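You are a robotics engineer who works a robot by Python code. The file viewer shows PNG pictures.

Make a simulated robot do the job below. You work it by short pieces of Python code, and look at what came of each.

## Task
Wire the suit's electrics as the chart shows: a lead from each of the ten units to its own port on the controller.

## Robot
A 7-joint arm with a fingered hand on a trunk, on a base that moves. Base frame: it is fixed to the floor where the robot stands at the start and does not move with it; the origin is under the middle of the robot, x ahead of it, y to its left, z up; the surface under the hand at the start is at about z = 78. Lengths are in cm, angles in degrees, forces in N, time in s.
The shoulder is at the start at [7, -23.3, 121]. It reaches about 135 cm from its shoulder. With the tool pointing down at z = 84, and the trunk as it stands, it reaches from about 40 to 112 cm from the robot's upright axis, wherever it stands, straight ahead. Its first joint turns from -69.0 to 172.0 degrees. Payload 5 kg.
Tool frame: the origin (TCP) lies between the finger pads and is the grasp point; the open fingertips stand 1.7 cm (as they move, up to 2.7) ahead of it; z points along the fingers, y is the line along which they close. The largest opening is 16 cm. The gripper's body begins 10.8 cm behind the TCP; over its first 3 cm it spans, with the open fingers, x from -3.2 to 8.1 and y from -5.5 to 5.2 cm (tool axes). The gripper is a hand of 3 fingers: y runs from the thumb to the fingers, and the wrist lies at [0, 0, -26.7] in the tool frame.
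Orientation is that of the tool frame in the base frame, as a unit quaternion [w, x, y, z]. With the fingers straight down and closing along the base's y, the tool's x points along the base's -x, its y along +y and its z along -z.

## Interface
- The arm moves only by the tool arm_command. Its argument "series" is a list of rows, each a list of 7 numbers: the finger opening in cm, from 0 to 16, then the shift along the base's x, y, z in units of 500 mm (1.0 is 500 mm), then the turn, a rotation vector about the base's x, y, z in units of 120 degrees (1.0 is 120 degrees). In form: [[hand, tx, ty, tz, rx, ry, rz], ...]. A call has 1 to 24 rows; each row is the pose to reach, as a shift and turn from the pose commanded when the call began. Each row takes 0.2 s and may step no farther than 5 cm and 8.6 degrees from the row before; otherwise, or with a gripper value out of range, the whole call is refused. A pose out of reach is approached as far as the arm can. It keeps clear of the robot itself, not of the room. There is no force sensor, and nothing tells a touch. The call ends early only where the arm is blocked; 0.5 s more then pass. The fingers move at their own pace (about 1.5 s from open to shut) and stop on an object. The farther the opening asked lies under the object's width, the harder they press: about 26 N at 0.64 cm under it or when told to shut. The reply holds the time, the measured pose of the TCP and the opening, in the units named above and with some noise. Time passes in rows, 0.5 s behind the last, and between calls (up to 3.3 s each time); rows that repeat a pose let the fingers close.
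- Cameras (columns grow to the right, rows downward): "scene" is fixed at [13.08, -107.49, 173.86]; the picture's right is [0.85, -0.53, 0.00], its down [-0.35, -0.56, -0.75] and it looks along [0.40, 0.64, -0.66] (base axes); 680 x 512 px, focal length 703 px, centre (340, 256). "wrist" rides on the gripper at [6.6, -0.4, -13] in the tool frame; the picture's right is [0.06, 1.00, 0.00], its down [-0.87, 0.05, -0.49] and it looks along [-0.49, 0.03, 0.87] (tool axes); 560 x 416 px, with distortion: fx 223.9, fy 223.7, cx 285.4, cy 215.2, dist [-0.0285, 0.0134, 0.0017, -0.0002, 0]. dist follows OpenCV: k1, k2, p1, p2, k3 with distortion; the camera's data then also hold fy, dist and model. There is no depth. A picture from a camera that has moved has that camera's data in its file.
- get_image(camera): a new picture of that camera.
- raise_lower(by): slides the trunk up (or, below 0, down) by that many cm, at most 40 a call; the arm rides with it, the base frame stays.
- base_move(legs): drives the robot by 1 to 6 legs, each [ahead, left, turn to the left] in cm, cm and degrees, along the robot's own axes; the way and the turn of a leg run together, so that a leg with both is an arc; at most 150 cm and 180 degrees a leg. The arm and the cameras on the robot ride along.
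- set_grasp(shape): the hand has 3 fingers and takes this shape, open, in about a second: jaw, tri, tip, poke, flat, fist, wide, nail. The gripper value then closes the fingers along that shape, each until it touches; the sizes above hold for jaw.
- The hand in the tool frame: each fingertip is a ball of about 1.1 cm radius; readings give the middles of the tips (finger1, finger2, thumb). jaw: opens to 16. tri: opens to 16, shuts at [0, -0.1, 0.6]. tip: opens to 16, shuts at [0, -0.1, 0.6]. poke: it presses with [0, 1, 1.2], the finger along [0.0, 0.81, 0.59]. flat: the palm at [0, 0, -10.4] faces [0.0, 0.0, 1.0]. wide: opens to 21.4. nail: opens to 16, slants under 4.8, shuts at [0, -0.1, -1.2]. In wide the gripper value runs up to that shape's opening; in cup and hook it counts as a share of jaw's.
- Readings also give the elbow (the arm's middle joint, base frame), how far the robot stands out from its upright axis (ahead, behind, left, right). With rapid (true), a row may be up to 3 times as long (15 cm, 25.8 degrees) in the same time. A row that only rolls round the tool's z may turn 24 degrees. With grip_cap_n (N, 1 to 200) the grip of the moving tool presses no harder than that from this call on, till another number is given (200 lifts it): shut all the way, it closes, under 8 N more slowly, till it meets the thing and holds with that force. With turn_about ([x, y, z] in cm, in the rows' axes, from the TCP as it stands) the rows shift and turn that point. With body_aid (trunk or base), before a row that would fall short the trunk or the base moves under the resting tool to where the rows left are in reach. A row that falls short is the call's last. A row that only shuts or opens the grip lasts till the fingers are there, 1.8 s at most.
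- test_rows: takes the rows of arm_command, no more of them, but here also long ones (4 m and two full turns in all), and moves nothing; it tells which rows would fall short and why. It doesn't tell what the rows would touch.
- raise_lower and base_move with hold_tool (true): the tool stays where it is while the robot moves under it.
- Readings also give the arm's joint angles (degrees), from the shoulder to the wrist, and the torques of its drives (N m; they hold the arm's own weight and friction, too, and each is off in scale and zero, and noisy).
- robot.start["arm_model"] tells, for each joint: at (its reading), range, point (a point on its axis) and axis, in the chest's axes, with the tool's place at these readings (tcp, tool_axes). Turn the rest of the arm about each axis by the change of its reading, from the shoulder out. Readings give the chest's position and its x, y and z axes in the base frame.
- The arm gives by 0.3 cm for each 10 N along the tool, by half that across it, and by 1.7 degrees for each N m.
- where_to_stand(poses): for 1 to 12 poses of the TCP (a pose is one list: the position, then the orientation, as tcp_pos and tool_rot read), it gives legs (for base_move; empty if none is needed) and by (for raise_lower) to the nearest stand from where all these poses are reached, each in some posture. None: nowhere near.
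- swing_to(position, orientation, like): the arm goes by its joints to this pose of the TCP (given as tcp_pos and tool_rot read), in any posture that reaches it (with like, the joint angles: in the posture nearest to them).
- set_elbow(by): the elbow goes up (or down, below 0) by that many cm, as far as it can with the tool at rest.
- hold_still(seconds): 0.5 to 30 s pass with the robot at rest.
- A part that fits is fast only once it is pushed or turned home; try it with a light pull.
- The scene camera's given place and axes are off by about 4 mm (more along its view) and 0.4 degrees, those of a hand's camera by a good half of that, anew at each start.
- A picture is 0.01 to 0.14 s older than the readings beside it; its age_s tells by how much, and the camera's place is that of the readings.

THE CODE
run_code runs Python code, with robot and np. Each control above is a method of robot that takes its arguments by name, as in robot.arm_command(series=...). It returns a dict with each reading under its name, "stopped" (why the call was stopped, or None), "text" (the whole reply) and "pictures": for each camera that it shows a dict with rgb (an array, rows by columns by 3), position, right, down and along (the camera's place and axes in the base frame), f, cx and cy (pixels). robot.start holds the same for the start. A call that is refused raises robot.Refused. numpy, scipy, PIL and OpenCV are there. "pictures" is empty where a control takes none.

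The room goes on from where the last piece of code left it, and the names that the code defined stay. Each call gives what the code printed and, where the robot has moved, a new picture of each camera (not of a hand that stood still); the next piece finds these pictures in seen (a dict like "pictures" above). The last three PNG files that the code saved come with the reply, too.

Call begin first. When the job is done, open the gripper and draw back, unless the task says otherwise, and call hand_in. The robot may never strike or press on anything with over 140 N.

Request:
begin()

```text
The code runs in /workdir/runs/start0.
time: 0.0
tcp_pos: [69.06, -7.73, 106.95]
tool_rot: [0.0, 0.0, 1.0, 0.0]
grip_width: 15.99
shape: jaw
fingertips: [[1.43, 8.96, 0.68], [-1.48, 8.99, 0.64], [-0.01, -9.21, 0.55]]
joint angles: [119.3, 28.8, -102.0, 110.1, -83.7, 24.6, 79.9]
joint torques: [41.01, -0.71, 14.9, -6.66, 0.22, 0.65, 0.14]
elbow: [51.63, -47.28, 144.95]
trunk travel left (down, up): [-60.0, 34.0]
robot x, y, heading: [0.07, 0.1, 0.1]
stands out: [74.6, 28.0, 28.0, 56.0]
chest position: [0.54, -0.52, 120.82]
chest axes: [[1.0, 0.0, -0.0045], [0.0, 1.0, 0.0031], [0.0045, -0.0031, 1.0]]
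at 0 s; pictures: scene, wrist
```

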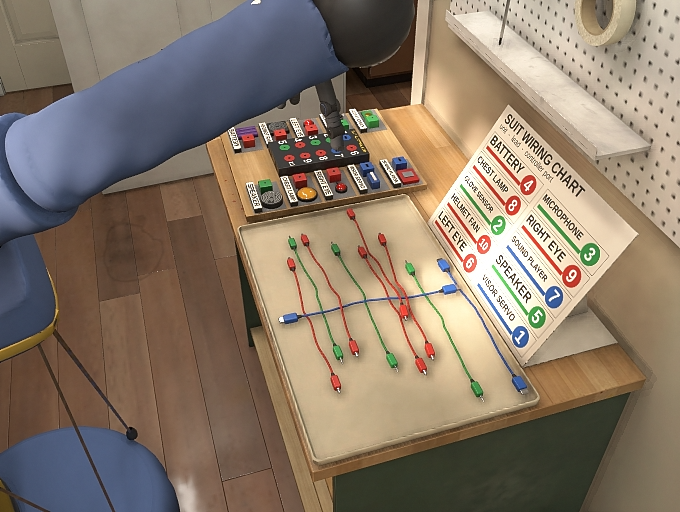

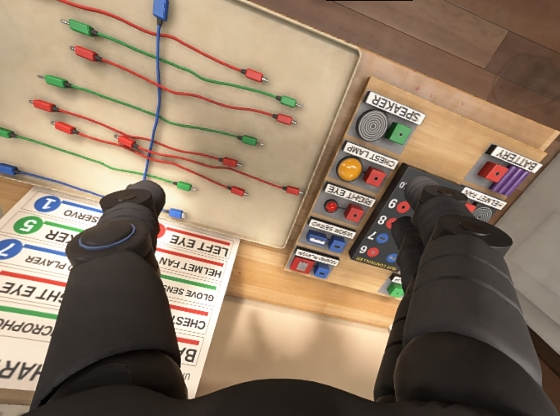

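```python
import numpy as np, cv2, json
from PIL import Image
s=robot.start
print({k:v for k,v in s.items() if k not in ('pictures','text')})
for c,p in s['pictures'].items():
    print(c,{k:v for k,v in p.items() if k!='rgb'})
def crop(img,box,sc,name):
    x0,y0,x1,y1=box
    im=Image.fromarray(img).crop(box).resize((int((x1-x0)*sc),int((y1-y0)*sc)),Image.LANCZOS)
    im.save(name)
sc=s['pictures']['scene']['rgb']; wr=s['pictures']['wrist']['rgb']
crop(sc,(420,90,650,380),4,'a.png')
crop(sc,(210,90,440,230),6,'b.png')
crop(sc,(230,190,550,470),4,'c.png')
```

```text
{'stopped': None, 'time': 0.0, 'tcp_pos': [69.06, -7.73, 106.95], 'tool_rot': [0.0, 0.0, 1.0, 0.0], 'grip_width': 15.99, 'shape': 'jaw', 'fingertips': [[1.43, 8.96, 0.68], [-1.48, 8.99, 0.64], [-0.01, -9.21, 0.55]], 'joint angles': [119.3, 28.8, -102.0, 110.1, -83.7, 24.6, 79.9], 'joint torques': [41.01, -0.71, 14.9, -6.66, 0.22, 0.65, 0.14], 'elbow': [51.63, -47.28, 144.95], 'trunk travel left (down, up)': [-60.0, 34.0], 'robot x, y, heading': [0.07, 0.1, 0.1], 'stands out': [74.6, 28.0, 28.0, 56.0], 'chest position': [0.54, -0.52, 120.82], 'chest axes': [[1.0, 0.0, -0.0045], [0.0, 1.0, 0.0031], [0.0045, -0.0031, 1.0]], 'arm_model': {'at': [119.3, 28.81, -102.0, 110.06, -83.73, 24.59, 79.92], 'range': [[-66.0, 170.0], [-23.0, 147.0], [-147.0, 147.0], [2.0, 144.0], [-84.0, 84.0], [-115.0, 115.0], [-172.0, 172.0]], 'point': [[6.45, -14.15, 0.13], [6.45, -22.95, 0.15], [19.29, -31.04, 7.46], [51.19, -46.71, 24.7], [63.88, -6.15, 21.94], [67.81, -6.88, 13.41], [67.86, -6.91, 7.91]], 'axis': [[0.0, -1.0, 0.0031], [0.4933, -0.0027, -0.8699], [0.7622, -0.4806, 0.4337], [-0.3954, 0.1849, 0.8997], [0.8918, -0.1573, 0.4242], [0.1755, 0.9845, -0.0038], [0.0082, -0.0054, -1.0]], 'slides': [False, False, False, False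, False, False, False], 'tcp': [68.03, -7.03, -13.26], 'tool_axes': [[-1.0, 0.0004, -0.0082], [0.0005, 1.0, -0.0054], [0.0082, -0.0054, -1.0]]}}
scene {'position': array([  13.08, -107.49,  173.86]), 'right': array([ 0.8456, -0.5338,  0.    ]), 'down': array([-0.3522, -0.5579, -0.7515]), 'along': array([ 0.4011,  0.6355, -0.6597]), 'f': 703.4, 'cx': 340.0, 'cy': 256.0, 'age_s': 0.088}
wrist {'position': array([ 62.38,  -8.11, 119.98]), 'right': array([-0.0613,  0.9981,  0.0015]), 'down': array([0.8695, 0.0527, 0.4911]), 'along': array([ 0.4901,  0.0314, -0.8711]), 'f': 223.9, 'cx': 285.4, 'cy': 215.2, 'fy': 223.7, 'dist': array([-0.0285,  0.0134,  0.0017, -0.0002,  0.    ]), 'model': 'radial', 'age_s': 0.077}
at 0 s; pictures: a.png, b.png, c.png
```

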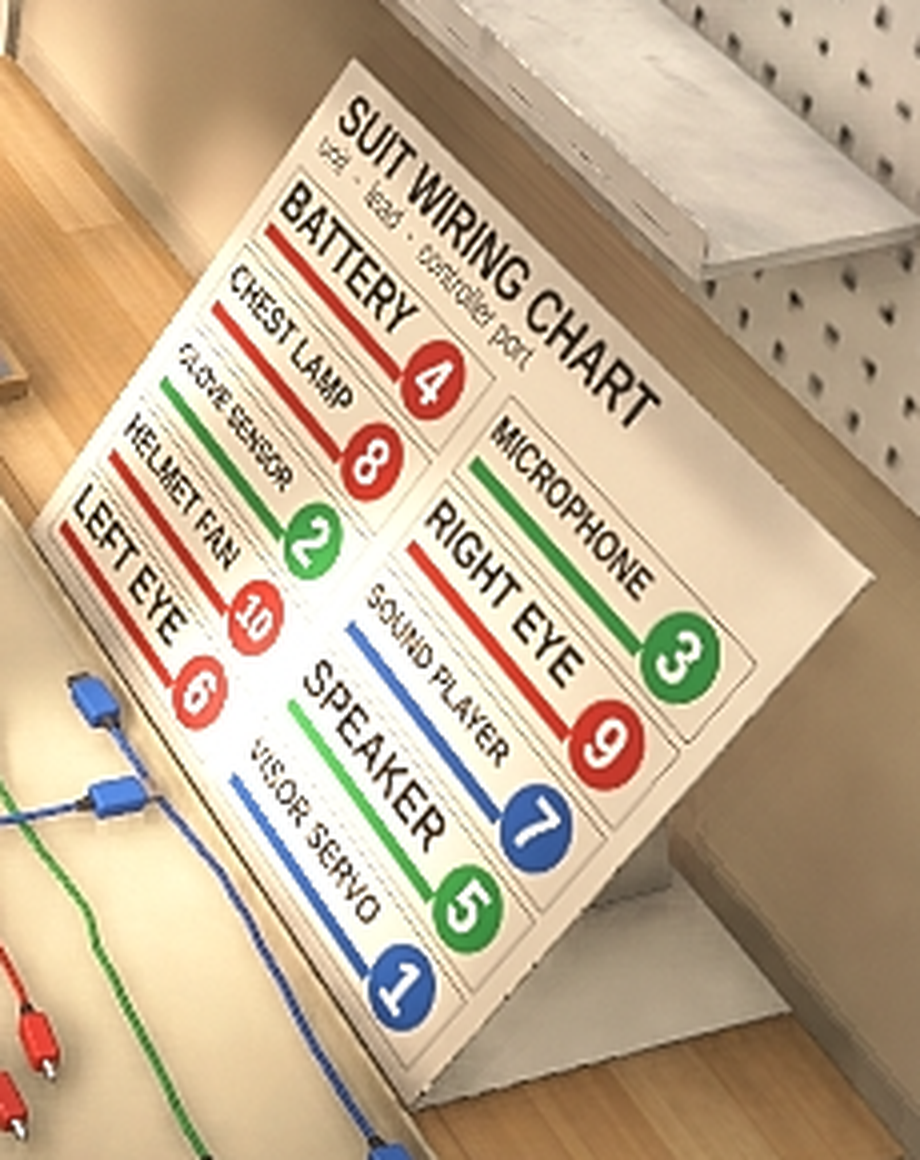

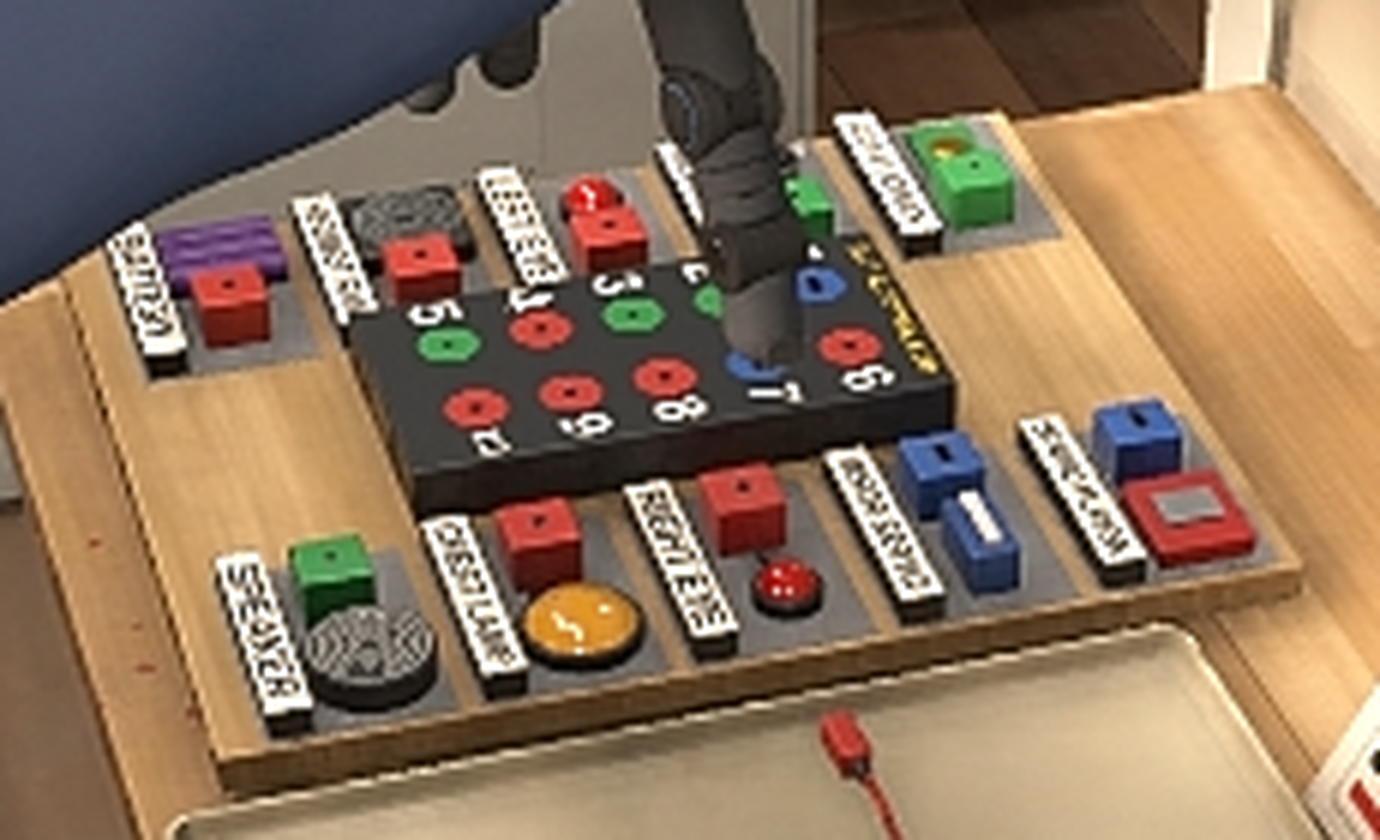

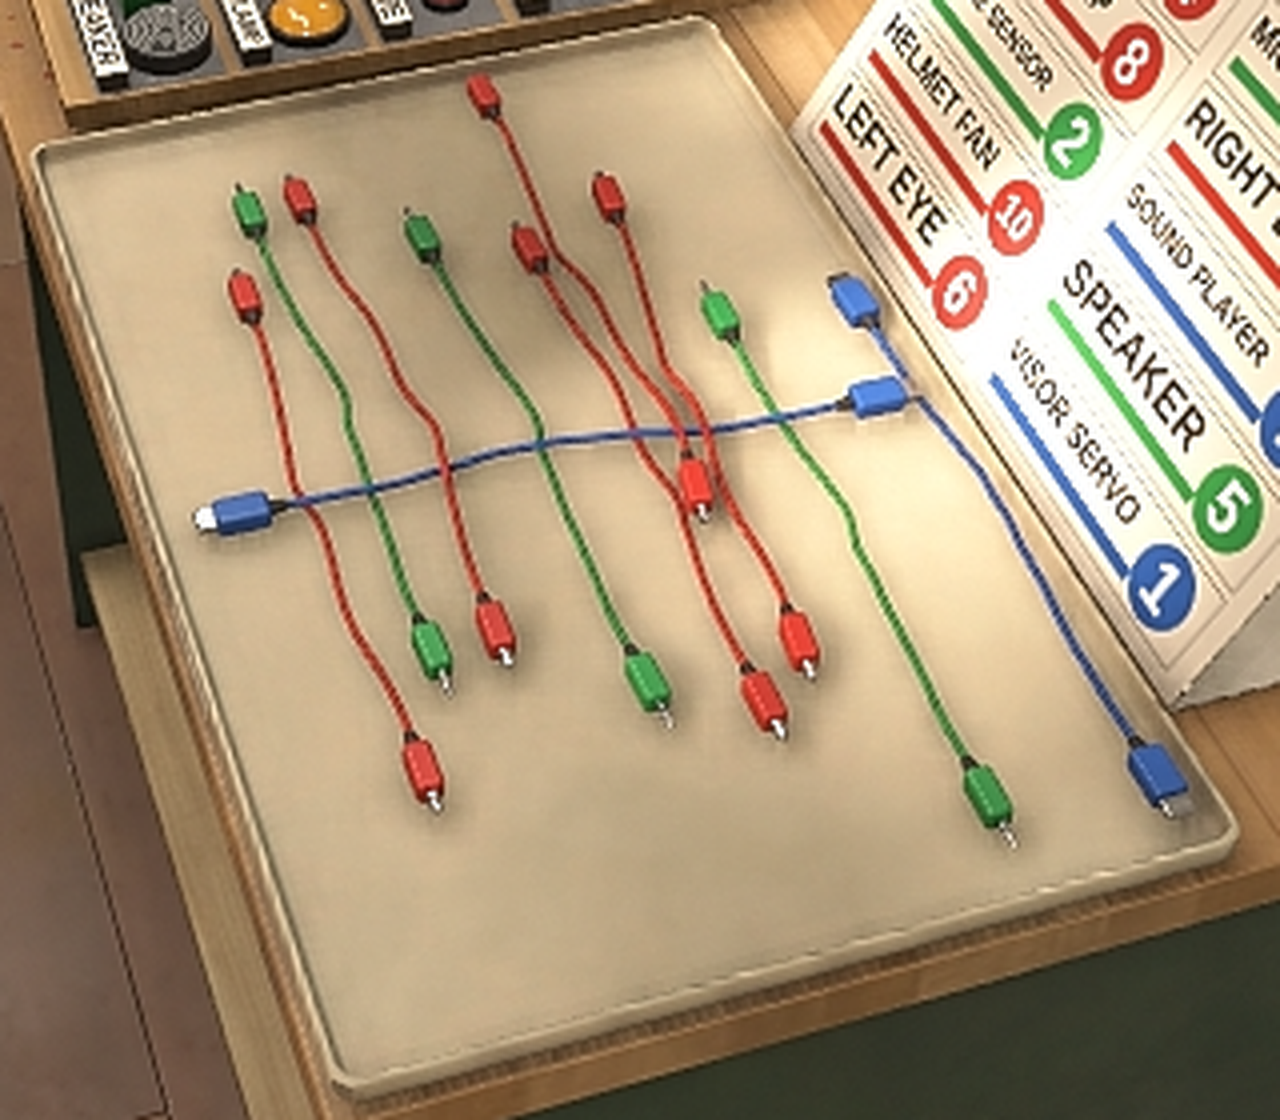

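```python
import time
from scipy.spatial.transform import Rotation as Rot
def ray(p,u,v):
    if 'dist' in p:
        K=np.array([[p['f'],0,p['cx']],[0,p['fy'],p['cy']],[0,0,1]])
        xy=cv2.undistortPoints(np.array([[[u,v]]],float),K,np.array(p['dist']))[0,0]
    else:
        xy=np.array([(u-p['cx'])/p['f'],(v-p['cy'])/p['f']])
    d=np.array(p['along'])+xy[0]*np.array(p['right'])+xy[1]*np.array(p['down'])
    return np.array(p['position'],float),d/np.linalg.norm(d)
def bp(p,u,v,z):
    o,d=ray(p,u,v); return o+d*(z-o[2])/d[2]
def proj(p,X):
    X=np.atleast_2d(X)-np.array(p['position'])
    x=X@np.array(p['right']);y=X@np.array(p['down']);z=X@np.array(p['along'])
    x=x/z;y=y/z
    if 'dist' in p:
        k1,k2,p1,p2,k3=p['dist'];r2=x*x+y*y
        f=1+k1*r2+k2*r2*r2+k3*r2**3
        x,y=x*f+2*p1*x*y+p2*(r2+2*x*x),y*f+p1*(r2+2*y*y)+2*p2*x*y
        return np.c_[x*p['f']+p['cx'],y*p['fy']+p['cy']].squeeze()
    return np.c_[x*p['f']+p['cx'],y*p['f']+p['cy']].squeeze()
def tri(obs):
    A=np.zeros((3,3));b=np.zeros(3)
    for p,u,v in obs:
        o,d=ray(p,u,v);M=np.eye(3)-np.outer(d,d);A+=M;b+=M@o
    return np.linalg.solve(A,b)
S0=s['pictures']['scene'];W0=s['pictures']['wrist']
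np.set_printoptions(precision=2,suppress=True,linewidth=160)
for n,(u,v) in dict(trayNL=(238,227),trayFL=(407,194),trayFR=(539,400),trayNR=(315,463),boardNR=(246,217),boardFR=(427,184),boardFL=(377,109),boardNL=(221,138),chartbl=(429,222),chartbr=(523,366),tableFR=(645,377),tableNR=(313,478),tableFL=(422,104),blue1=(290,318),blue2=(449,289)).items():
    print(n,bp(S0,u,v,78.5))
print(tri([(S0,265,181.5),(W0,400,133)]),tri([(S0,351,213),(W0,291,190)]),tri([(S0,292,243),(W0,289,102)]),tri([(S0,289,158),(W0,404,186)]))
```

```text
trayNL [57.52  4.13 78.5 ]
trayFL [95.46 -5.64 78.5 ]
trayFR [ 79.68 -64.09  78.5 ]
trayNR [ 42.03 -54.41  78.5 ]
boardNR [60.55  6.34 78.5 ]
boardFR [101.73  -4.96  78.5 ]
boardFL [111.58  29.87  78.5 ]
boardNL [69.75 38.94 78.5 ]
chartbl [ 93.41 -16.48  78.5 ]
chartbr [ 82.53 -57.26  78.5 ]
tableFR [ 98.55 -70.25  78.5 ]
tableNR [ 40.46 -56.46  78.5 ]
tableFL [123.49  25.55  78.5 ]
blue1 [ 53.79 -25.49  78.5 ]
blue2 [ 83.83 -35.23  78.5 ]
[67.32 10.21 83.16] [79.69 -5.98 79.6 ] [64.18 -7.44 79.22] [75.14 12.59 85.24]
at 0 s; pictures: none, as the robot has not moved
```

```python
import pickle
def q2R(q): return Rot.from_quat([q[1],q[2],q[3],q[0]]).as_matrix()
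def R2q(R):
    q=Rot.from_matrix(R).as_quat(); return [q[3],q[0],q[1],q[2]]
class St: pass
st=St(); st.p=np.array(s['tcp_pos'],float); st.R=q2R(s['tool_rot']); st.g=16.0; st.last=s
TH=np.radians(-14.5)
EX=np.array([np.cos(TH),np.sin(TH),0]);EY=np.array([-np.sin(TH),np.cos(TH),0]);EZ=np.array([0,0,1.])
RT=np.c_[EX,EY,EZ]
def T2B(v): return RT@np.array(v,float)
def B2T(v): return np.array(v,float)@RT
def Rz(a): return Rot.from_euler('z',a,degrees=True).as_matrix()
def Ry(a): return Rot.from_euler('y',a,degrees=True).as_matrix()
def Rx(a): return Rot.from_euler('x',a,degrees=True).as_matrix()
RD=np.diag([-1.,1,-1])
def ori(yaw,tilt=0,roll=0):
    # yaw in table frame; tilt>0: fingers point toward heading (camera underneath)
    return RT@Rz(yaw)@Rx(roll)@Ry(-tilt)@RD
def mkrows(p0,R0,way,step=3.0,astep=6.0):
    rows=[];pa,Ra=p0,R0
    for (p,R,g) in way:
        rv=Rot.from_matrix(R@Ra.T).as_rotvec()
        n=int(max(1,np.ceil(np.linalg.norm(p-pa)/step-1e-9),np.ceil(np.degrees(np.linalg.norm(rv))/astep-1e-9)))
        for i in range(1,n+1):
            rows.append((pa+(p-pa)*i/n,Rot.from_rotvec(rv*i/n).as_matrix()@Ra,g))
        pa,Ra=p,R
    return rows
def enc(rows,p0,R0):
    return [[float(g)]+[float(x) for x in (p-p0)/50]+[float(x) for x in np.degrees(Rot.from_matrix(R@R0.T).as_rotvec())/120] for p,R,g in rows]
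def sync(r):
    st.p=np.array(r['tcp_pos'],float); st.R=q2R(r['tool_rot']); st.last=r
def runrows(rows,**kw):
    r=None
    for i in range(0,len(rows),24):
        ch=rows[i:i+24]
        r=robot.arm_command(series=enc(ch,st.p,st.R),**kw)
        st.p,st.R,st.g=ch[-1]; st.last=r
        e=np.linalg.norm(np.array(r['tcp_pos'])-st.p)
        if r['stopped'] or e>1.0:
            print('STOP',r['stopped'],'err',e); print(r['text']); sync(r); raise RuntimeError('stopped')
    return r
def go(p=None,R=None,g=None,step=3.0,astep=6.0,hold=0,**kw):
    p=st.p if p is None else np.array(p,float); R=st.R if R is None else R; g=st.g if g is None else g
    rows=mkrows(st.p,st.R,[(p,R,g)],step,astep); rows+=[rows[-1]]*hold
    return runrows(rows,**kw)
def err(r=None):
    r=r or st.last
    return np.array(r['tcp_pos'])-st.p, np.degrees(Rot.from_matrix(q2R(r['tool_rot'])@st.R.T).as_rotvec())
def info(r=None):
    r=r or st.last
    print('t',r['time'],'T',B2T(r['tcp_pos']),'err',*err(r),'w',r['grip_width'],'J',r['joint angles'],'elb',r['elbow'])
views=[]
def snap(c='wrist'):
    r=robot.get_image(camera=c); p=r['pictures'][c]; p=dict(p)
    p['r']={k:v for k,v in r.items() if k not in('pictures',)}
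    p['cmd']=(st.p.copy(),st.R.copy())
    views.append(p); p['id']=len(views)-1
    return p
def show(p,name,box=None,sc=2.5,pts=None):
    img=p['rgb'] if isinstance(p,dict) else p
    if box is None: box=(0,0,img.shape[1],img.shape[0])
    box=tuple(int(b) for b in box)
    im=np.array(Image.fromarray(img).crop(box).resize((int((box[2]-box[0])*sc),int((box[3]-box[1])*sc)),Image.BICUBIC))
    if pts is not None:
        for u,v in np.atleast_2d(pts):
            cv2.drawMarker(im,(int(round((u+.5-box[0])*sc)),int(round((v+.5-box[1])*sc))),(0,255,255),cv2.MARKER_CROSS,9,1)
    if name: Image.fromarray(im).save(name)
    return im
for n,X in dict(sp=[67.3,10.2,83],p10=[75.1,12.6,85],trayNL=[57.5,4.1,78.5],trayFR=[79.7,-64,78.5],bFL=[111.6,29.9,78.5],tFR=[98.5,-70,78.5],tFL=[123.5,25.5,78.5],ch=[93.4,-16.5,78.5]).items(): print(n,B2T(X))
r=go(T2B([78,36,104]),ori(0)); print(r['text']); info()
a=snap(); print(a['r']['text']); show(a,'a.png')
```

```text
sp [62.6  26.73 83.  ]
p10 [69.55 31.   85.  ]
trayNL [54.64 18.37 78.5 ]
trayFR [ 93.19 -42.01  78.5 ]
bFL [100.56  56.89  78.5 ]
tFR [112.89 -43.11  78.5 ]
tFL [113.18  55.61  78.5 ]
ch [94.56  7.41 78.5 ]
time: 2.5
tcp_pos: [84.42, 15.5, 103.94]
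tool_rot: [-0.001, 0.126, 0.992, -0.003]
grip_width: 16.0
shape: jaw
fingertips: [[1.52, 9.01, 0.55], [-1.42, 8.98, 0.6], [-0.01, -9.21, 0.55]]
joint angles: [119.6, -1.7, -117.2, 73.1, -72.4, 36.1, 87.6]
joint torques: [47.27, 9.21, 12.93, -9.31, -0.02, 0.83, 0.09]
elbow: [56.7, -18.32, 147.16]
joints allow a turn about the tool's z of: [90.0, -280.0]
trunk travel left (down, up): [-60.0, 34.0]
robot x, y, heading: [0.07, 0.1, 0.1]
stands out: [90.6, 28.0, 28.0, 31.1]
chest position: [0.59, -0.07, 120.85]
chest axes: [[1.0, -0.0003, -0.0055], [0.0003, 1.0, 0.0005], [0.0055, -0.0005, 1.0]]
t 2.5 T [ 77.85  36.14 103.94] err [-0.11  0.18 -0.06] [-0.33  0.16  0.02] w 16.0 J [119.6, -1.7, -117.2, 73.1, -72.4, 36.1, 87.6] elb [56.7, -18.32, 147.16]
taken
at 2 s; pictures: scene, wrist, a.png
```

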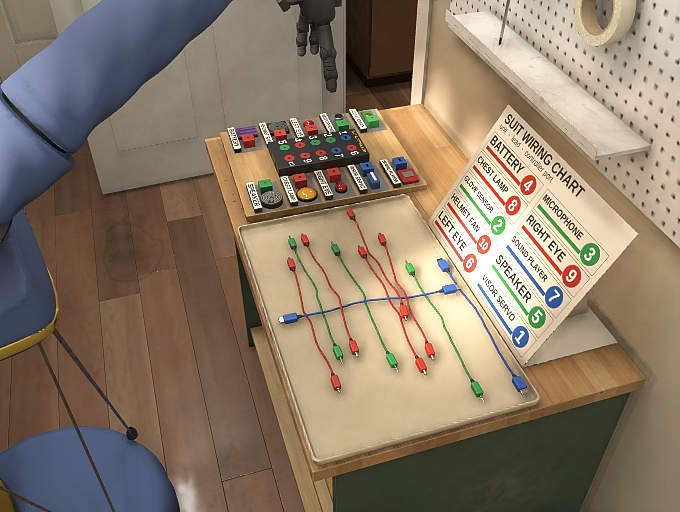

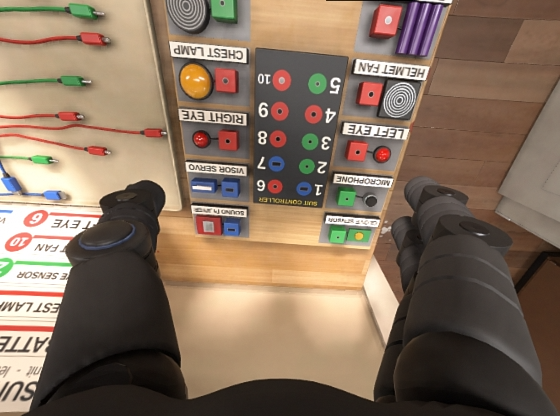

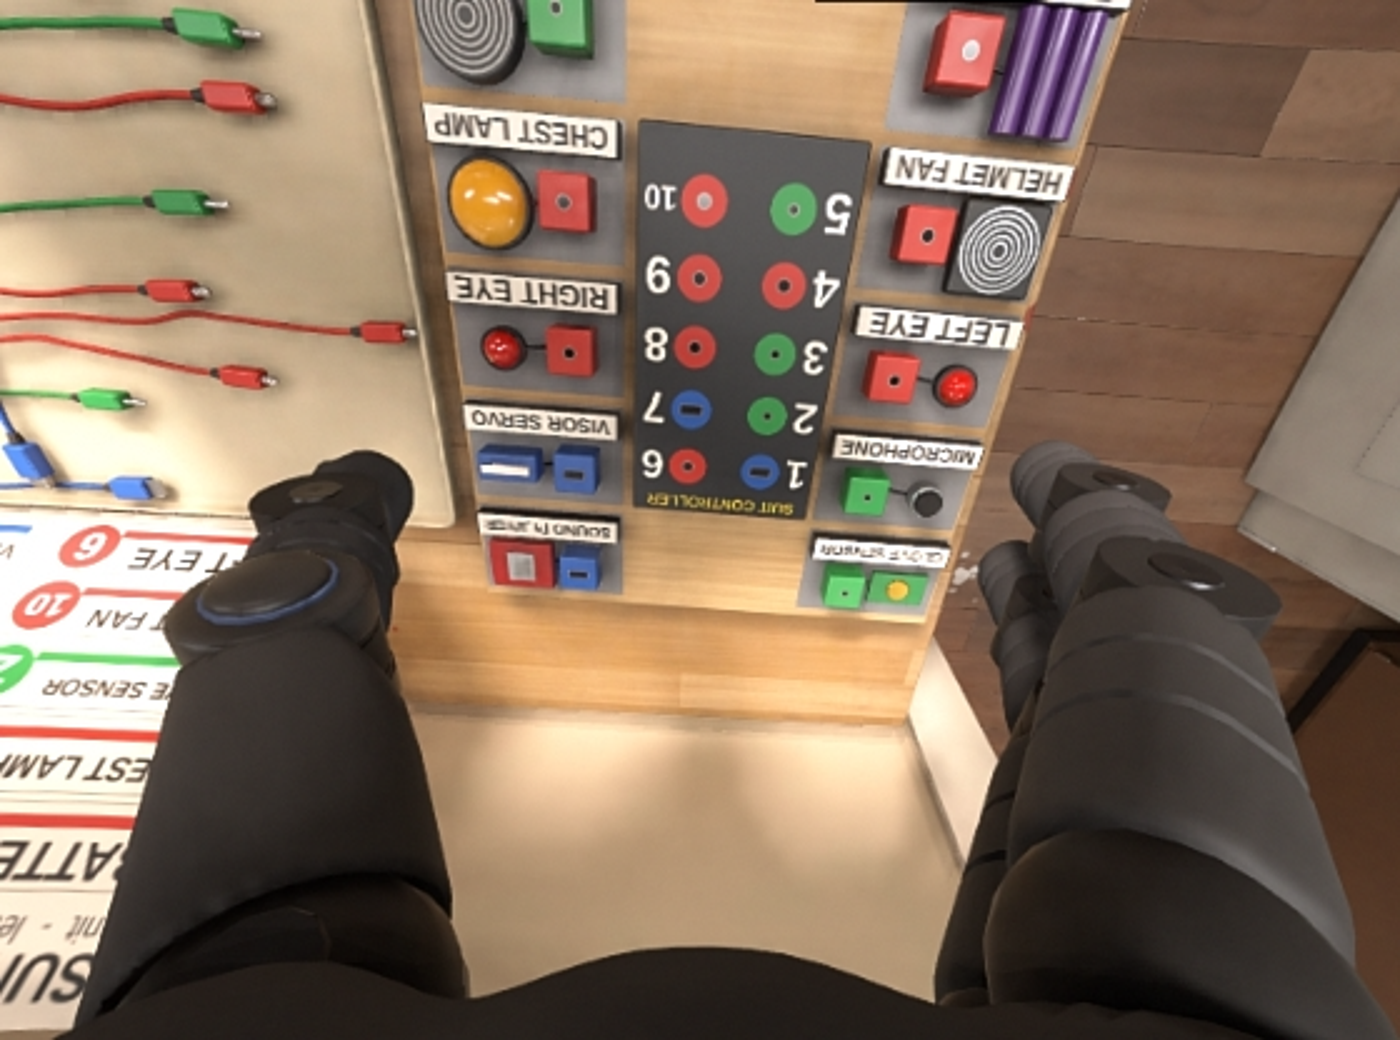

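```python
print(a['r'])
for i in range(4):
    r=robot.hold_still(seconds=0.5); b=snap()
    print(r['tcp_pos'],r['tool_rot'],r['chest position'],b['position'],np.round(b['along'],4).tolist(),np.round(b['right'],4).tolist())
r=robot.set_grasp(shape='nail'); print(r['text'])
ims=[]
for g in [4.8,3,1.2,0]:
    r=go(g=g,hold=4); print(g,r['grip_width'],r['fingertips'])
    b=snap(); ims.append(show(b,None,(140,100,440,416),2.2))
Image.fromarray(np.vstack([np.hstack(ims[:2]),np.hstack(ims[2:])])).save('a.png')
show(snap('scene'),'b.png',(260,0,400,120),7)
```

```text
{'stopped': None, 'text': 'taken', 'taken': ''}
[84.43, 15.55, 103.93] [-0.001, 0.126, 0.992, 0.0] [0.73, -0.13, 120.9] [ 78.02  16.64 117.04] [0.4804, -0.0927, -0.8722] [0.19, 0.9818, 0.0003]
[84.42, 15.5, 103.95] [-0.001, 0.126, 0.992, 0.001] [0.72, -0.15, 120.9] [ 78.06  16.61 116.96] [0.4822, -0.0912, -0.8713] [0.1874, 0.9823, 0.001]
[84.42, 15.49, 103.95] [-0.001, 0.126, 0.992, 0.001] [0.72, -0.15, 120.9] [ 78.05  16.6  116.96] [0.4821, -0.0912, -0.8713] [0.1874, 0.9823, 0.0009]
[84.42, 15.49, 103.95] [-0.001, 0.126, 0.992, 0.001] [0.72, -0.15, 120.9] [ 78.05  16.6  116.96] [0.4821, -0.0911, -0.8713] [0.1874, 0.9823, 0.001]
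time: 5.4
tcp_pos: [84.42, 15.49, 103.95]
tool_rot: [-0.001, 0.126, 0.992, 0.001]
grip_width: 16.0
shape: nail
fingertips: [[1.52, 9.01, 0.55], [-1.42, 8.98, 0.6], [-0.01, -9.21, 0.55]]
joint angles: [119.5, -1.4, -117.0, 73.3, -72.1, 35.9, 87.8]
joint torques: [48.0, 12.23, 13.33, -9.03, 0.36, 0.69, 0.17]
elbow: [56.57, -18.6, 146.69]
trunk travel left (down, up): [-60.0, 34.0]
robot x, y, heading: [0.07, 0.1, 0.1]
stands out: [90.6, 28.0, 28.0, 31.2]
chest position: [0.72, -0.15, 120.9]
chest axes: [[1.0, 0.0, -0.0052], [0.0, 1.0, 0.0011], [0.0052, -0.0011, 1.0]]
4.8 4.83 [[1.49, 3.33, -1.19], [-1.58, 3.42, -1.2], [-0.04, -3.6, -1.23]]
3 2.96 [[1.5, 2.65, -1.18], [-1.53, 2.61, -1.21], [-0.03, -2.7, -1.29]]
1.2 1.2 [[1.46, 1.73, -1.26], [-1.53, 1.65, -1.2], [0.0, -1.78, -1.28]]
0 0.0 [[1.49, 0.44, -1.31], [-1.62, 0.48, -1.25], [-0.02, -0.65, -1.46]]
at 16 s; pictures: scene, wrist, a.png, b.png
```

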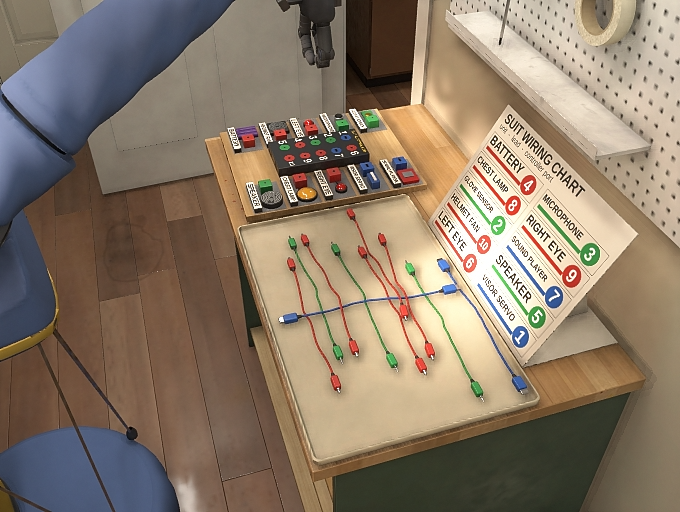

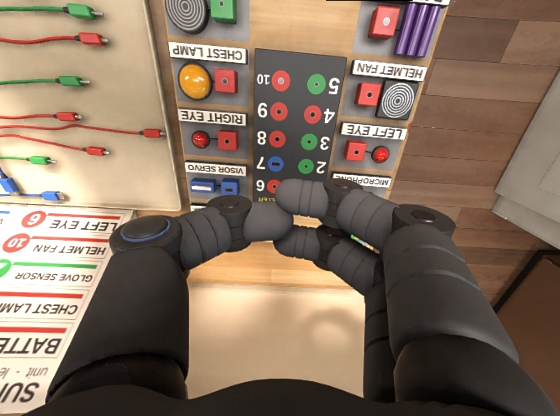

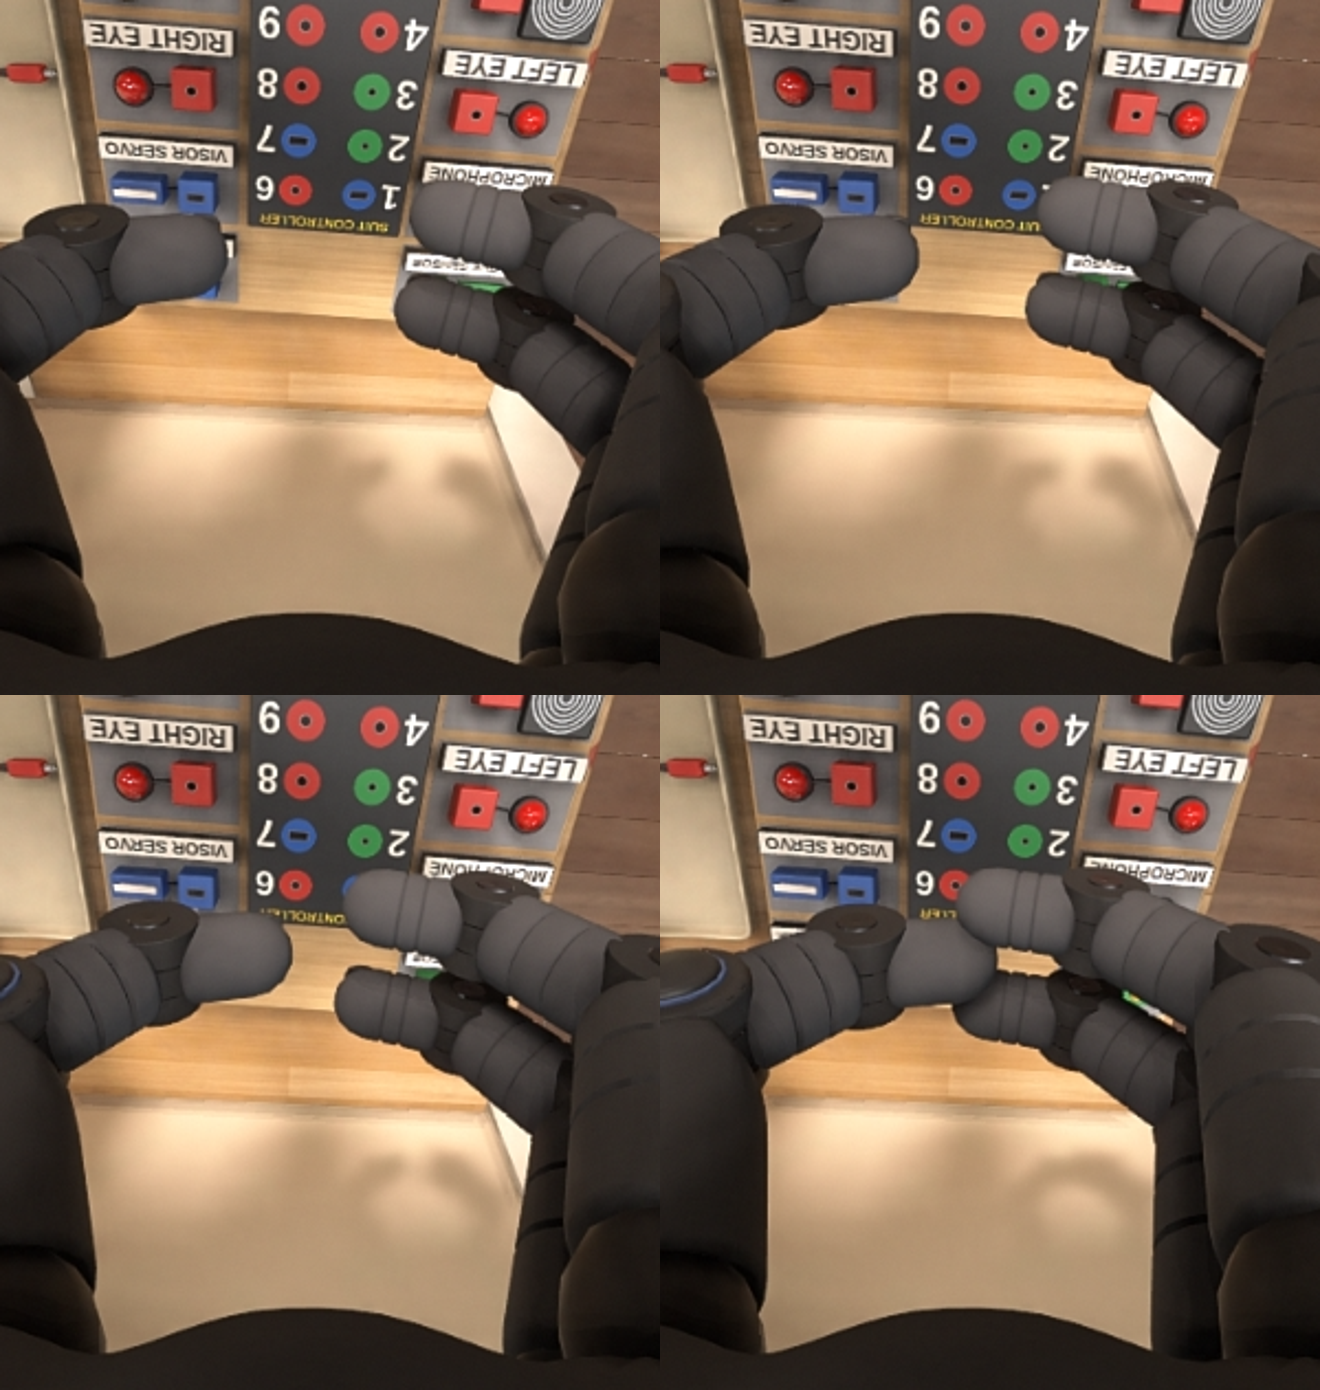

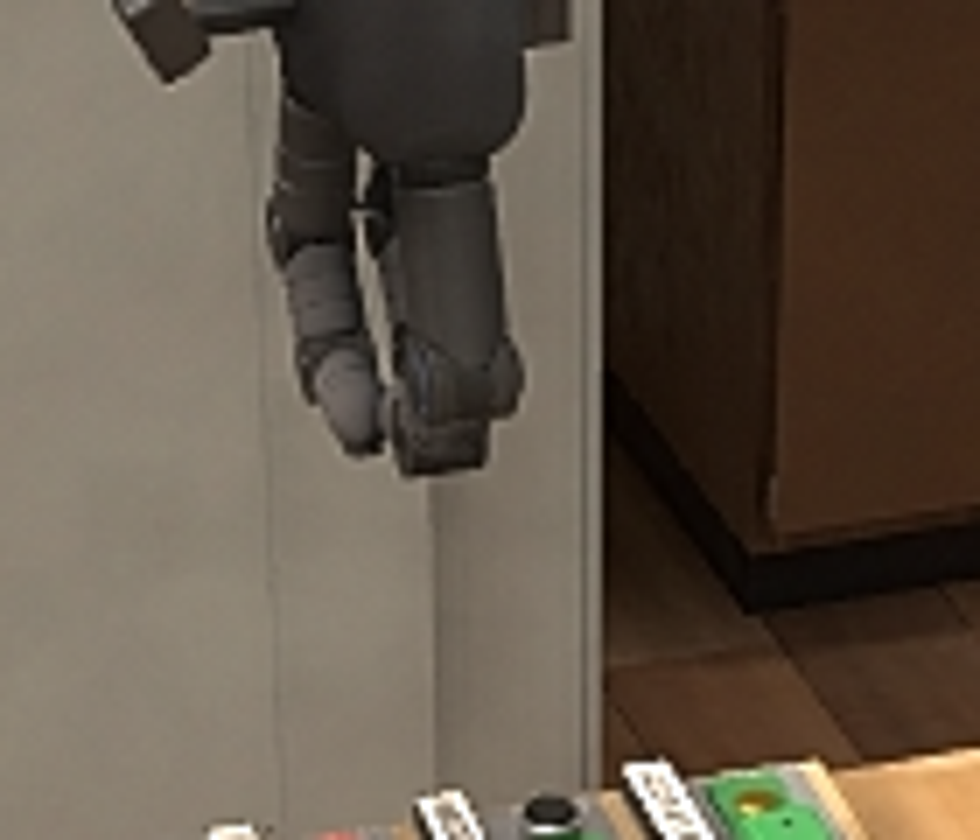

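```python
ims=[];ims2=[]
for sh in ['tip','tri','jaw']:
    r=robot.set_grasp(shape=sh); st.g=16
    row=[]
    for g in [5,3,1.2,0]:
        r=go(g=g,hold=4); print(sh,g,r['grip_width'],r['fingertips'])
        b=snap()
        if g in(3,1.2,0): row.append(show(b,None,(170,110,410,330),2))
        if g==1.2: ims2.append(show(snap('scene'),None,(270,0,370,100),5))
    ims.append(np.hstack(row))
Image.fromarray(np.vstack(ims)).save('a.png');Image.fromarray(np.hstack(ims2)).save('b.png')
```

```text
tip 5 5.06 [[1.55, 3.52, 0.54], [-1.46, 3.47, 0.6], [-0.02, -3.64, 0.44]]
tip 3 2.93 [[1.45, 2.48, 0.6], [-1.52, 2.5, 0.59], [-0.05, -2.73, 0.51]]
tip 1.2 1.2 [[1.51, 1.53, 0.59], [-1.39, 1.58, 0.62], [0.0, -1.76, 0.51]]
tip 0 0.01 [[1.55, 0.44, 0.37], [-1.52, 0.42, 0.44], [0.03, -0.41, 0.16]]
tri 5 5.0 [[1.5, 3.49, 0.54], [-1.52, 3.5, 0.65], [-0.06, -3.62, 0.49]]
tri 3 2.98 [[1.55, 2.51, 0.58], [-1.46, 2.46, 0.64], [-0.01, -2.71, 0.5]]
tri 1.2 1.1 [[1.54, 1.63, 0.55], [-1.5, 1.54, 0.6], [0.0, -1.78, 0.47]]
tri 0 0.02 [[1.5, 0.41, 0.58], [-1.54, 0.39, 0.49], [-0.05, -0.41, 0.27]]
jaw 5 5.05 [[1.51, 3.55, 0.62], [-1.5, 3.49, 0.59], [0.03, -3.66, 0.53]]
jaw 3 3.11 [[1.51, 2.46, 0.65], [-1.49, 2.4, 0.62], [-0.04, -2.7, 0.56]]
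jaw 1.2 1.13 [[1.45, 1.65, 0.73], [-1.55, 1.61, 0.76], [0.04, -1.77, 0.49]]
jaw 0 0.02 [[1.47, 0.45, 0.48], [-1.48, 0.36, 0.48], [-0.03, -0.47, 0.29]]
at 47 s; pictures: scene, wrist, a.png, b.png
```

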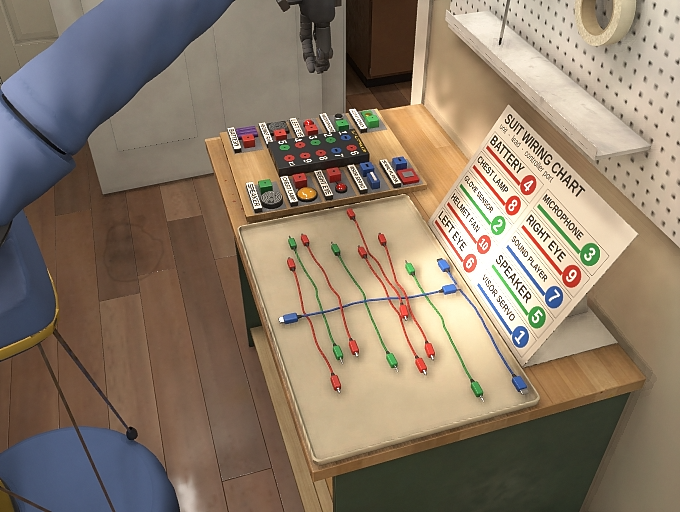

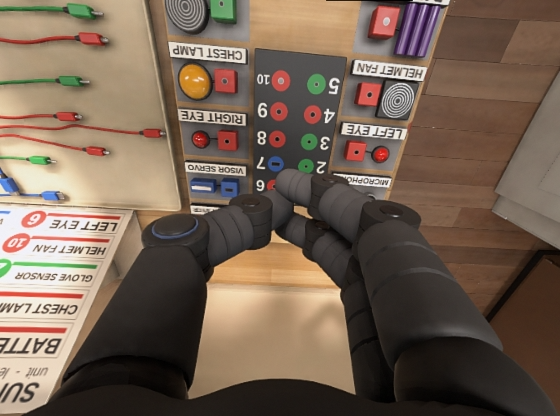

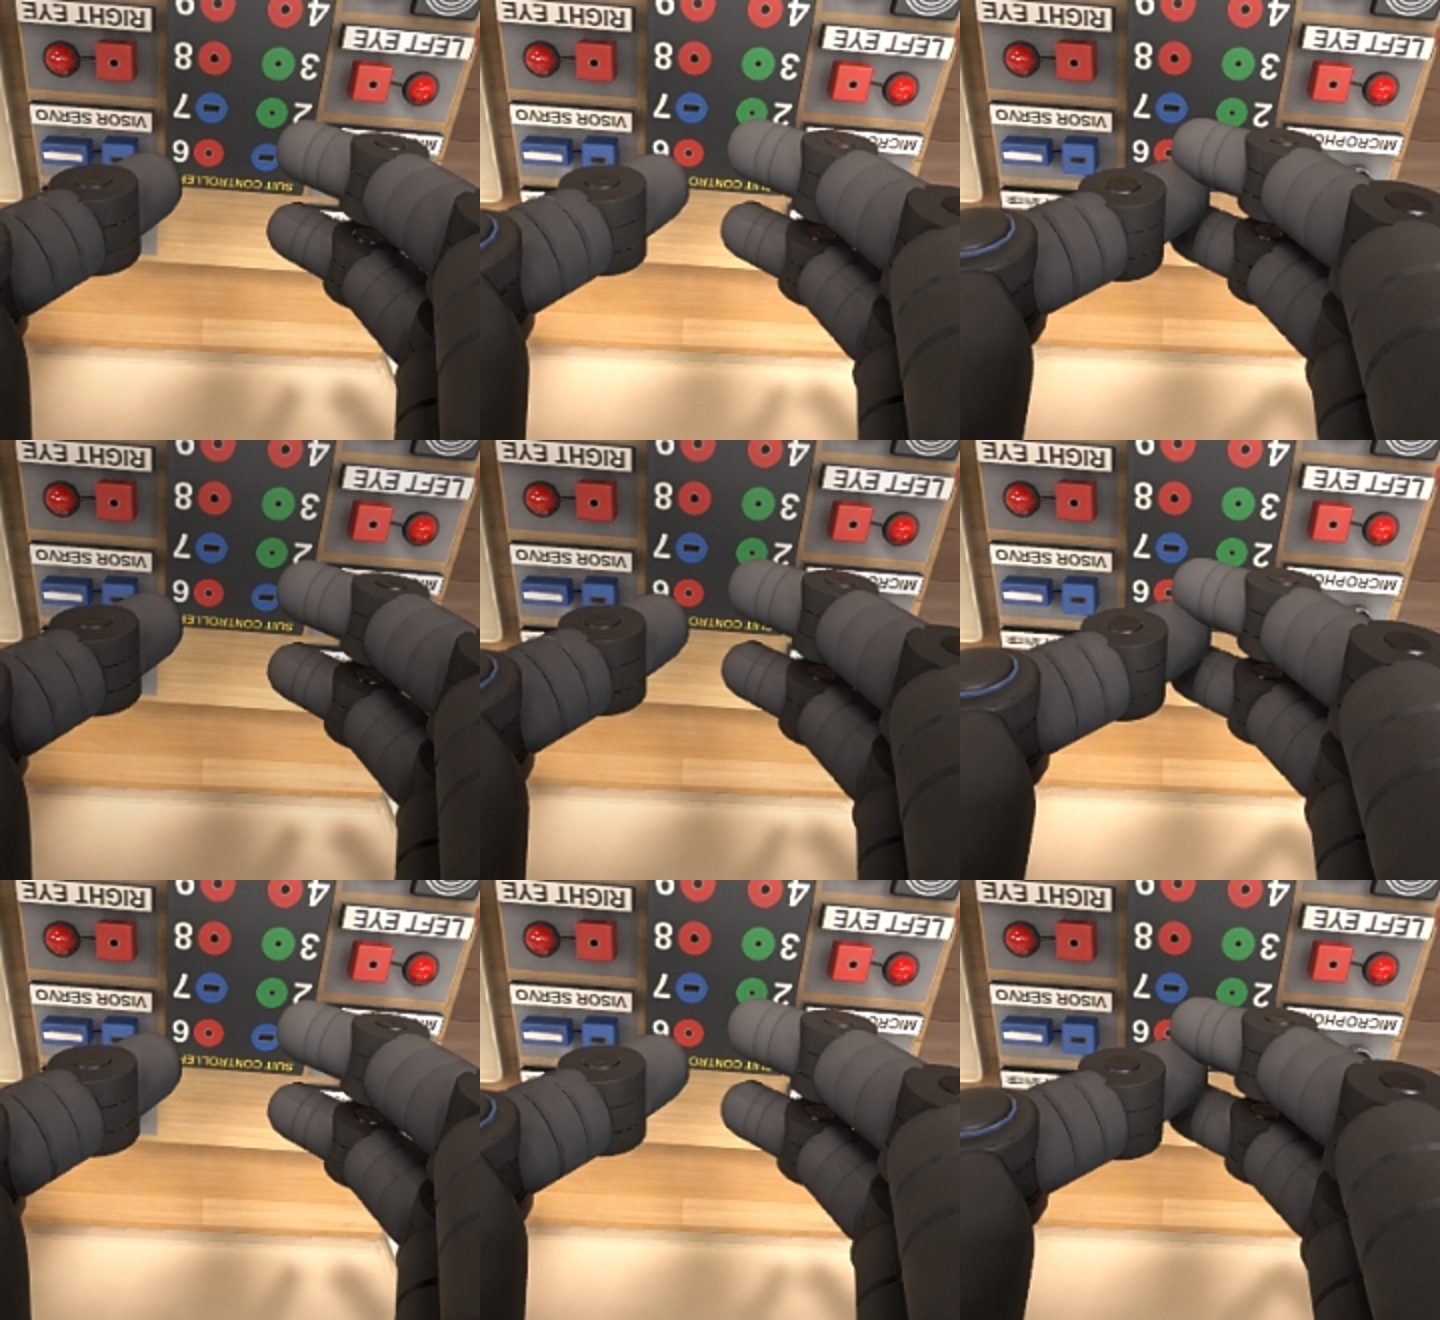

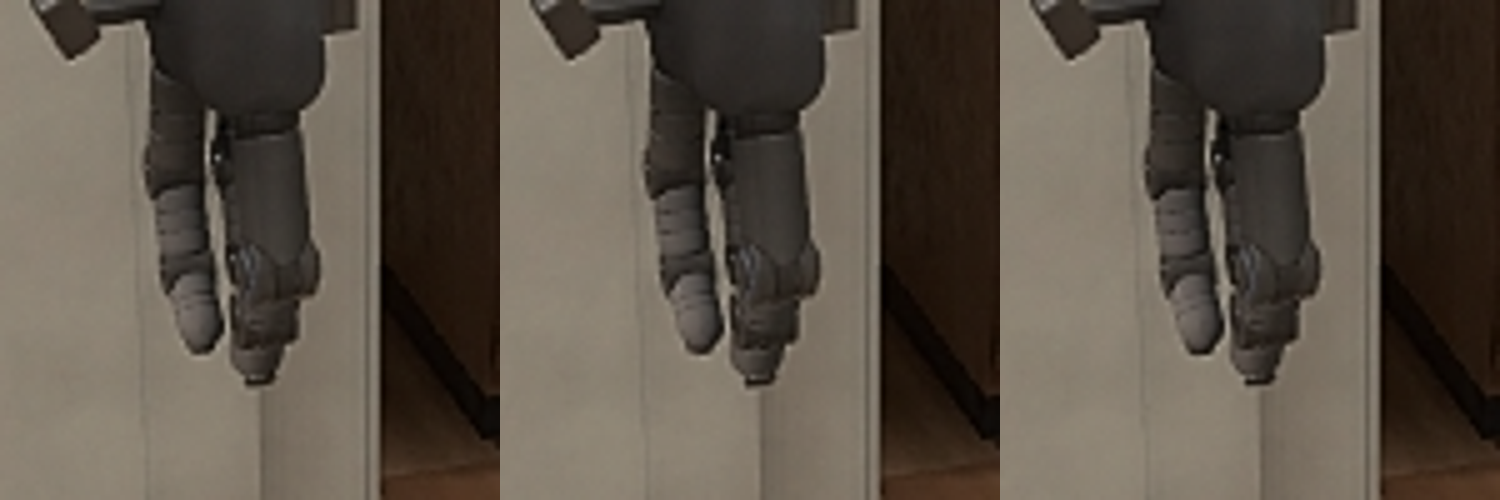

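```python
go(g=16)
def settle(t=0.5):
    r=robot.hold_still(seconds=t); st.last=r; return r
def look(p,R,**kw):
    go(p,R,**kw); r=settle(0.8); v=snap(); v['tcp']=np.array(r['tcp_pos']); v['tR']=q2R(r['tool_rot']); v['read']={k:r[k] for k in ('fingertips','grip_width','joint angles','joint torques')}
    return v
CAMT=np.array([6.6,-0.4,-13]); CAL=np.array([-0.49,0.03,0.87])
def aim(Xt,R,d):
    # TCP position such that the wrist camera looks at table point Xt from distance d
    return T2B(Xt)-R@CAL*d-R@CAMT
cal=[]
for Xt,yaw,tilt,d in [([77,35,83],0,-20,26),([68,35,83],0,-25,24),([87,35,83],0,-10,24),([77,35,83],0,10,27),([77,35,83],40,-10,26),([77,35,83],80,-10,26),([77,35,83],-40,-10,26),([77,35,83],-80,-10,26)]:
    R=ori(yaw,tilt); p=aim(Xt,R,d)
    t=robot.test_rows(series=enc([(p,R,16)],st.p,st.R)); print(yaw,tilt,B2T(p),t['text'])
```

```text
0 -20 [74.52 34.62 94.14] every row is in reach
fingertips at the last pose, as now bent (base frame): [[81.3, 24.1, 94.1], [84.0, 23.4, 93.1], [78.1, 6.0, 93.8]]
0 -25 [66.65 34.68 92.32] every row is in reach
fingertips at the last pose, as now bent (base frame): [[73.7, 26.2, 92.5], [76.3, 25.5, 91.2], [70.5, 8.1, 92.0]]
0 -10 [83.29 34.68 91.66] every row is in reach
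fingertips at the last pose, as now bent (base frame): [[89.9, 22.0, 91.4], [92.7, 21.2, 90.9], [86.7, 3.9, 91.3]]
0 10 [68.65 34.59 92.18] every row is in reach
fingertips at the last pose, as now bent (base frame): [[75.9, 25.5, 91.4], [78.7, 24.8, 91.9], [72.7, 7.4, 91.8]]
40 -10 [73.89 31.9  93.54] every row is in reach
fingertips at the last pose, as now bent (base frame): [[74.0, 20.0, 93.3], [76.7, 21.2, 92.7], [83.3, 4.1, 93.2]]
80 -10 [76.61 30.62 93.54] every row is in reach
fingertips at the last pose, as now bent (base frame): [[72.8, 12.9, 93.3], [74.0, 15.6, 92.7], [90.1, 6.7, 93.2]]
-40 -10 [73.4  37.52 93.54] every row is in reach
fingertips at the last pose, as now bent (base frame): [[86.7, 24.6, 93.3], [88.4, 22.2, 92.7], [72.7, 12.8, 93.2]]
-80 -10 [75.87 39.24 93.54] every row is in reach
fingertips at the last pose, as now bent (base frame): [[92.2, 20.0, 93.3], [92.0, 17.1, 92.7], [73.8, 20.0, 93.2]]
at 50 s; pictures: scene, wrist
```

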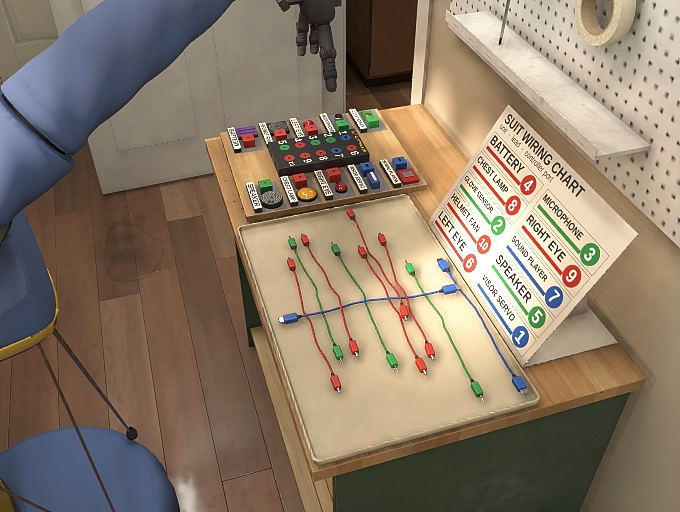

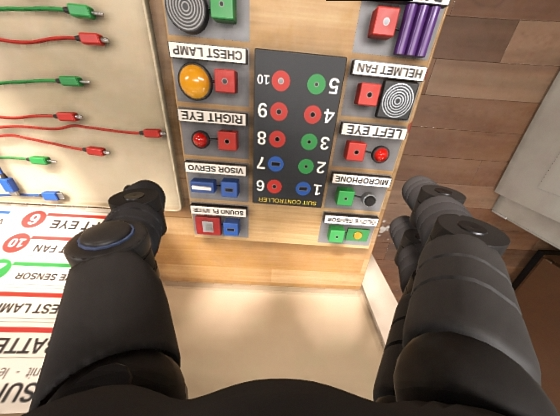

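```python
def bpT(p,u,v,ax,val):
    o,d=ray(p,u,v);o=B2T(o);d=B2T(d);return o+d*(val-o[ax])/d[ax]
b=bpT(S0,650,149,0,114);print('shelf back',b,'front',bpT(S0,597,156,2,b[2]),bpT(S0,446,14,2,b[2]))
cl=B2T(bp(S0,429,222,78.5));cr=B2T(bp(S0,523,366,78.2));print('chart',cl,cr,bpT(S0,508,105,1,cl[1]),bpT(S0,638,234,1,cr[1]))
for Xt,yaw,tilt,d in [([77,35,83],0,-20,26),([68,35,83],0,-25,24),([87,35,83],0,-10,24),([77,35,83],0,10,27),([77,35,83],40,-10,26),([77,35,83],80,-10,26),([77,35,83],-40,-10,26),([77,35,83],-80,-10,26)]:
    R=ori(yaw,tilt); p=aim(Xt,R,d)
    v=look(p,R); cal.append(v); info()
Image.fromarray(np.vstack([np.hstack([cal[i]['rgb'],cal[i+1]['rgb']]) for i in (0,2,4,6)])).save('a.png')
show(cal[0],'b.png')
```

```text
shelf back [114.   -26.67 114.13] front [105.02 -25.86 114.13] [105.39  31.12 114.13]
chart [94.56  7.43 78.5 ] [ 94.41 -34.57  78.2 ] [109.14   7.43 104.51] [109.39 -34.57 104.35]
t 51.7 T [74.25 34.77 94.41] err [-0.23  0.21  0.27] [ 0.14 -0.05  0.12] w 15.97 J [111.6, -2.1, -121.9, 68.0, -69.7, 51.6, 83.2] elb [59.9, -18.18, 140.0]
t 53.5 T [66.31 34.75 92.57] err [-0.31  0.15  0.25] [ 0.21 -0.12  0.1 ] w 15.97 J [109.5, 1.3, -116.1, 77.6, -68.2, 49.0, 91.2] elb [60.41, -21.11, 137.84]
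t 56.0 T [83.2  34.85 91.76] err [-0.04  0.19  0.1 ] [-0.16 -0.15 -0.25] w 15.97 J [110.4, -5.2, -127.4, 59.6, -67.3, 46.4, 79.6] elb [59.95, -15.16, 138.65]
t 58.3 T [68.37 34.65 92.34] err [-0.25  0.13  0.16] [ 0.22 -0.09 -0.01] w 15.97 J [117.2, 0.0, -117.0, 96.1, -64.0, 14.6, 109.3] elb [57.84, -19.89, 145.55]
t 61.2 T [73.75 32.08 93.71] err [-0.09  0.21  0.17] [ 0.17 -0.08 -0.  ] w 15.97 J [118.6, -4.0, -128.2, 78.8, -62.2, 43.4, 54.0] elb [57.11, -16.45, 145.55]
t 63.8 T [76.64 30.74 93.59] err [0.06 0.1  0.05] [ 0.15 -0.22 -0.09] w 15.98 J [119.5, -5.7, -130.3, 78.2, -64.4, 39.4, 12.9] elb [56.42, -15.0, 146.33]
t 69.1 T [73.11 37.73 93.64] err [-0.23  0.27  0.1 ] [ 0.34  0.16 -0.13] w 15.98 J [106.1, 4.4, -105.9, 78.3, -71.8, 26.2, 130.8] elb [61.42, -23.79, 135.85]
t 71.8 T [75.6  39.3  93.78] err [-0.25  0.12  0.24] [ 0.07  0.23 -0.03] w 15.98 J [102.9, 5.3, -100.4, 77.9, -73.6, 16.5, 169.4] elb [61.97, -24.78, 132.8]
at 72 s; pictures: scene, wrist, a.png, b.png
```

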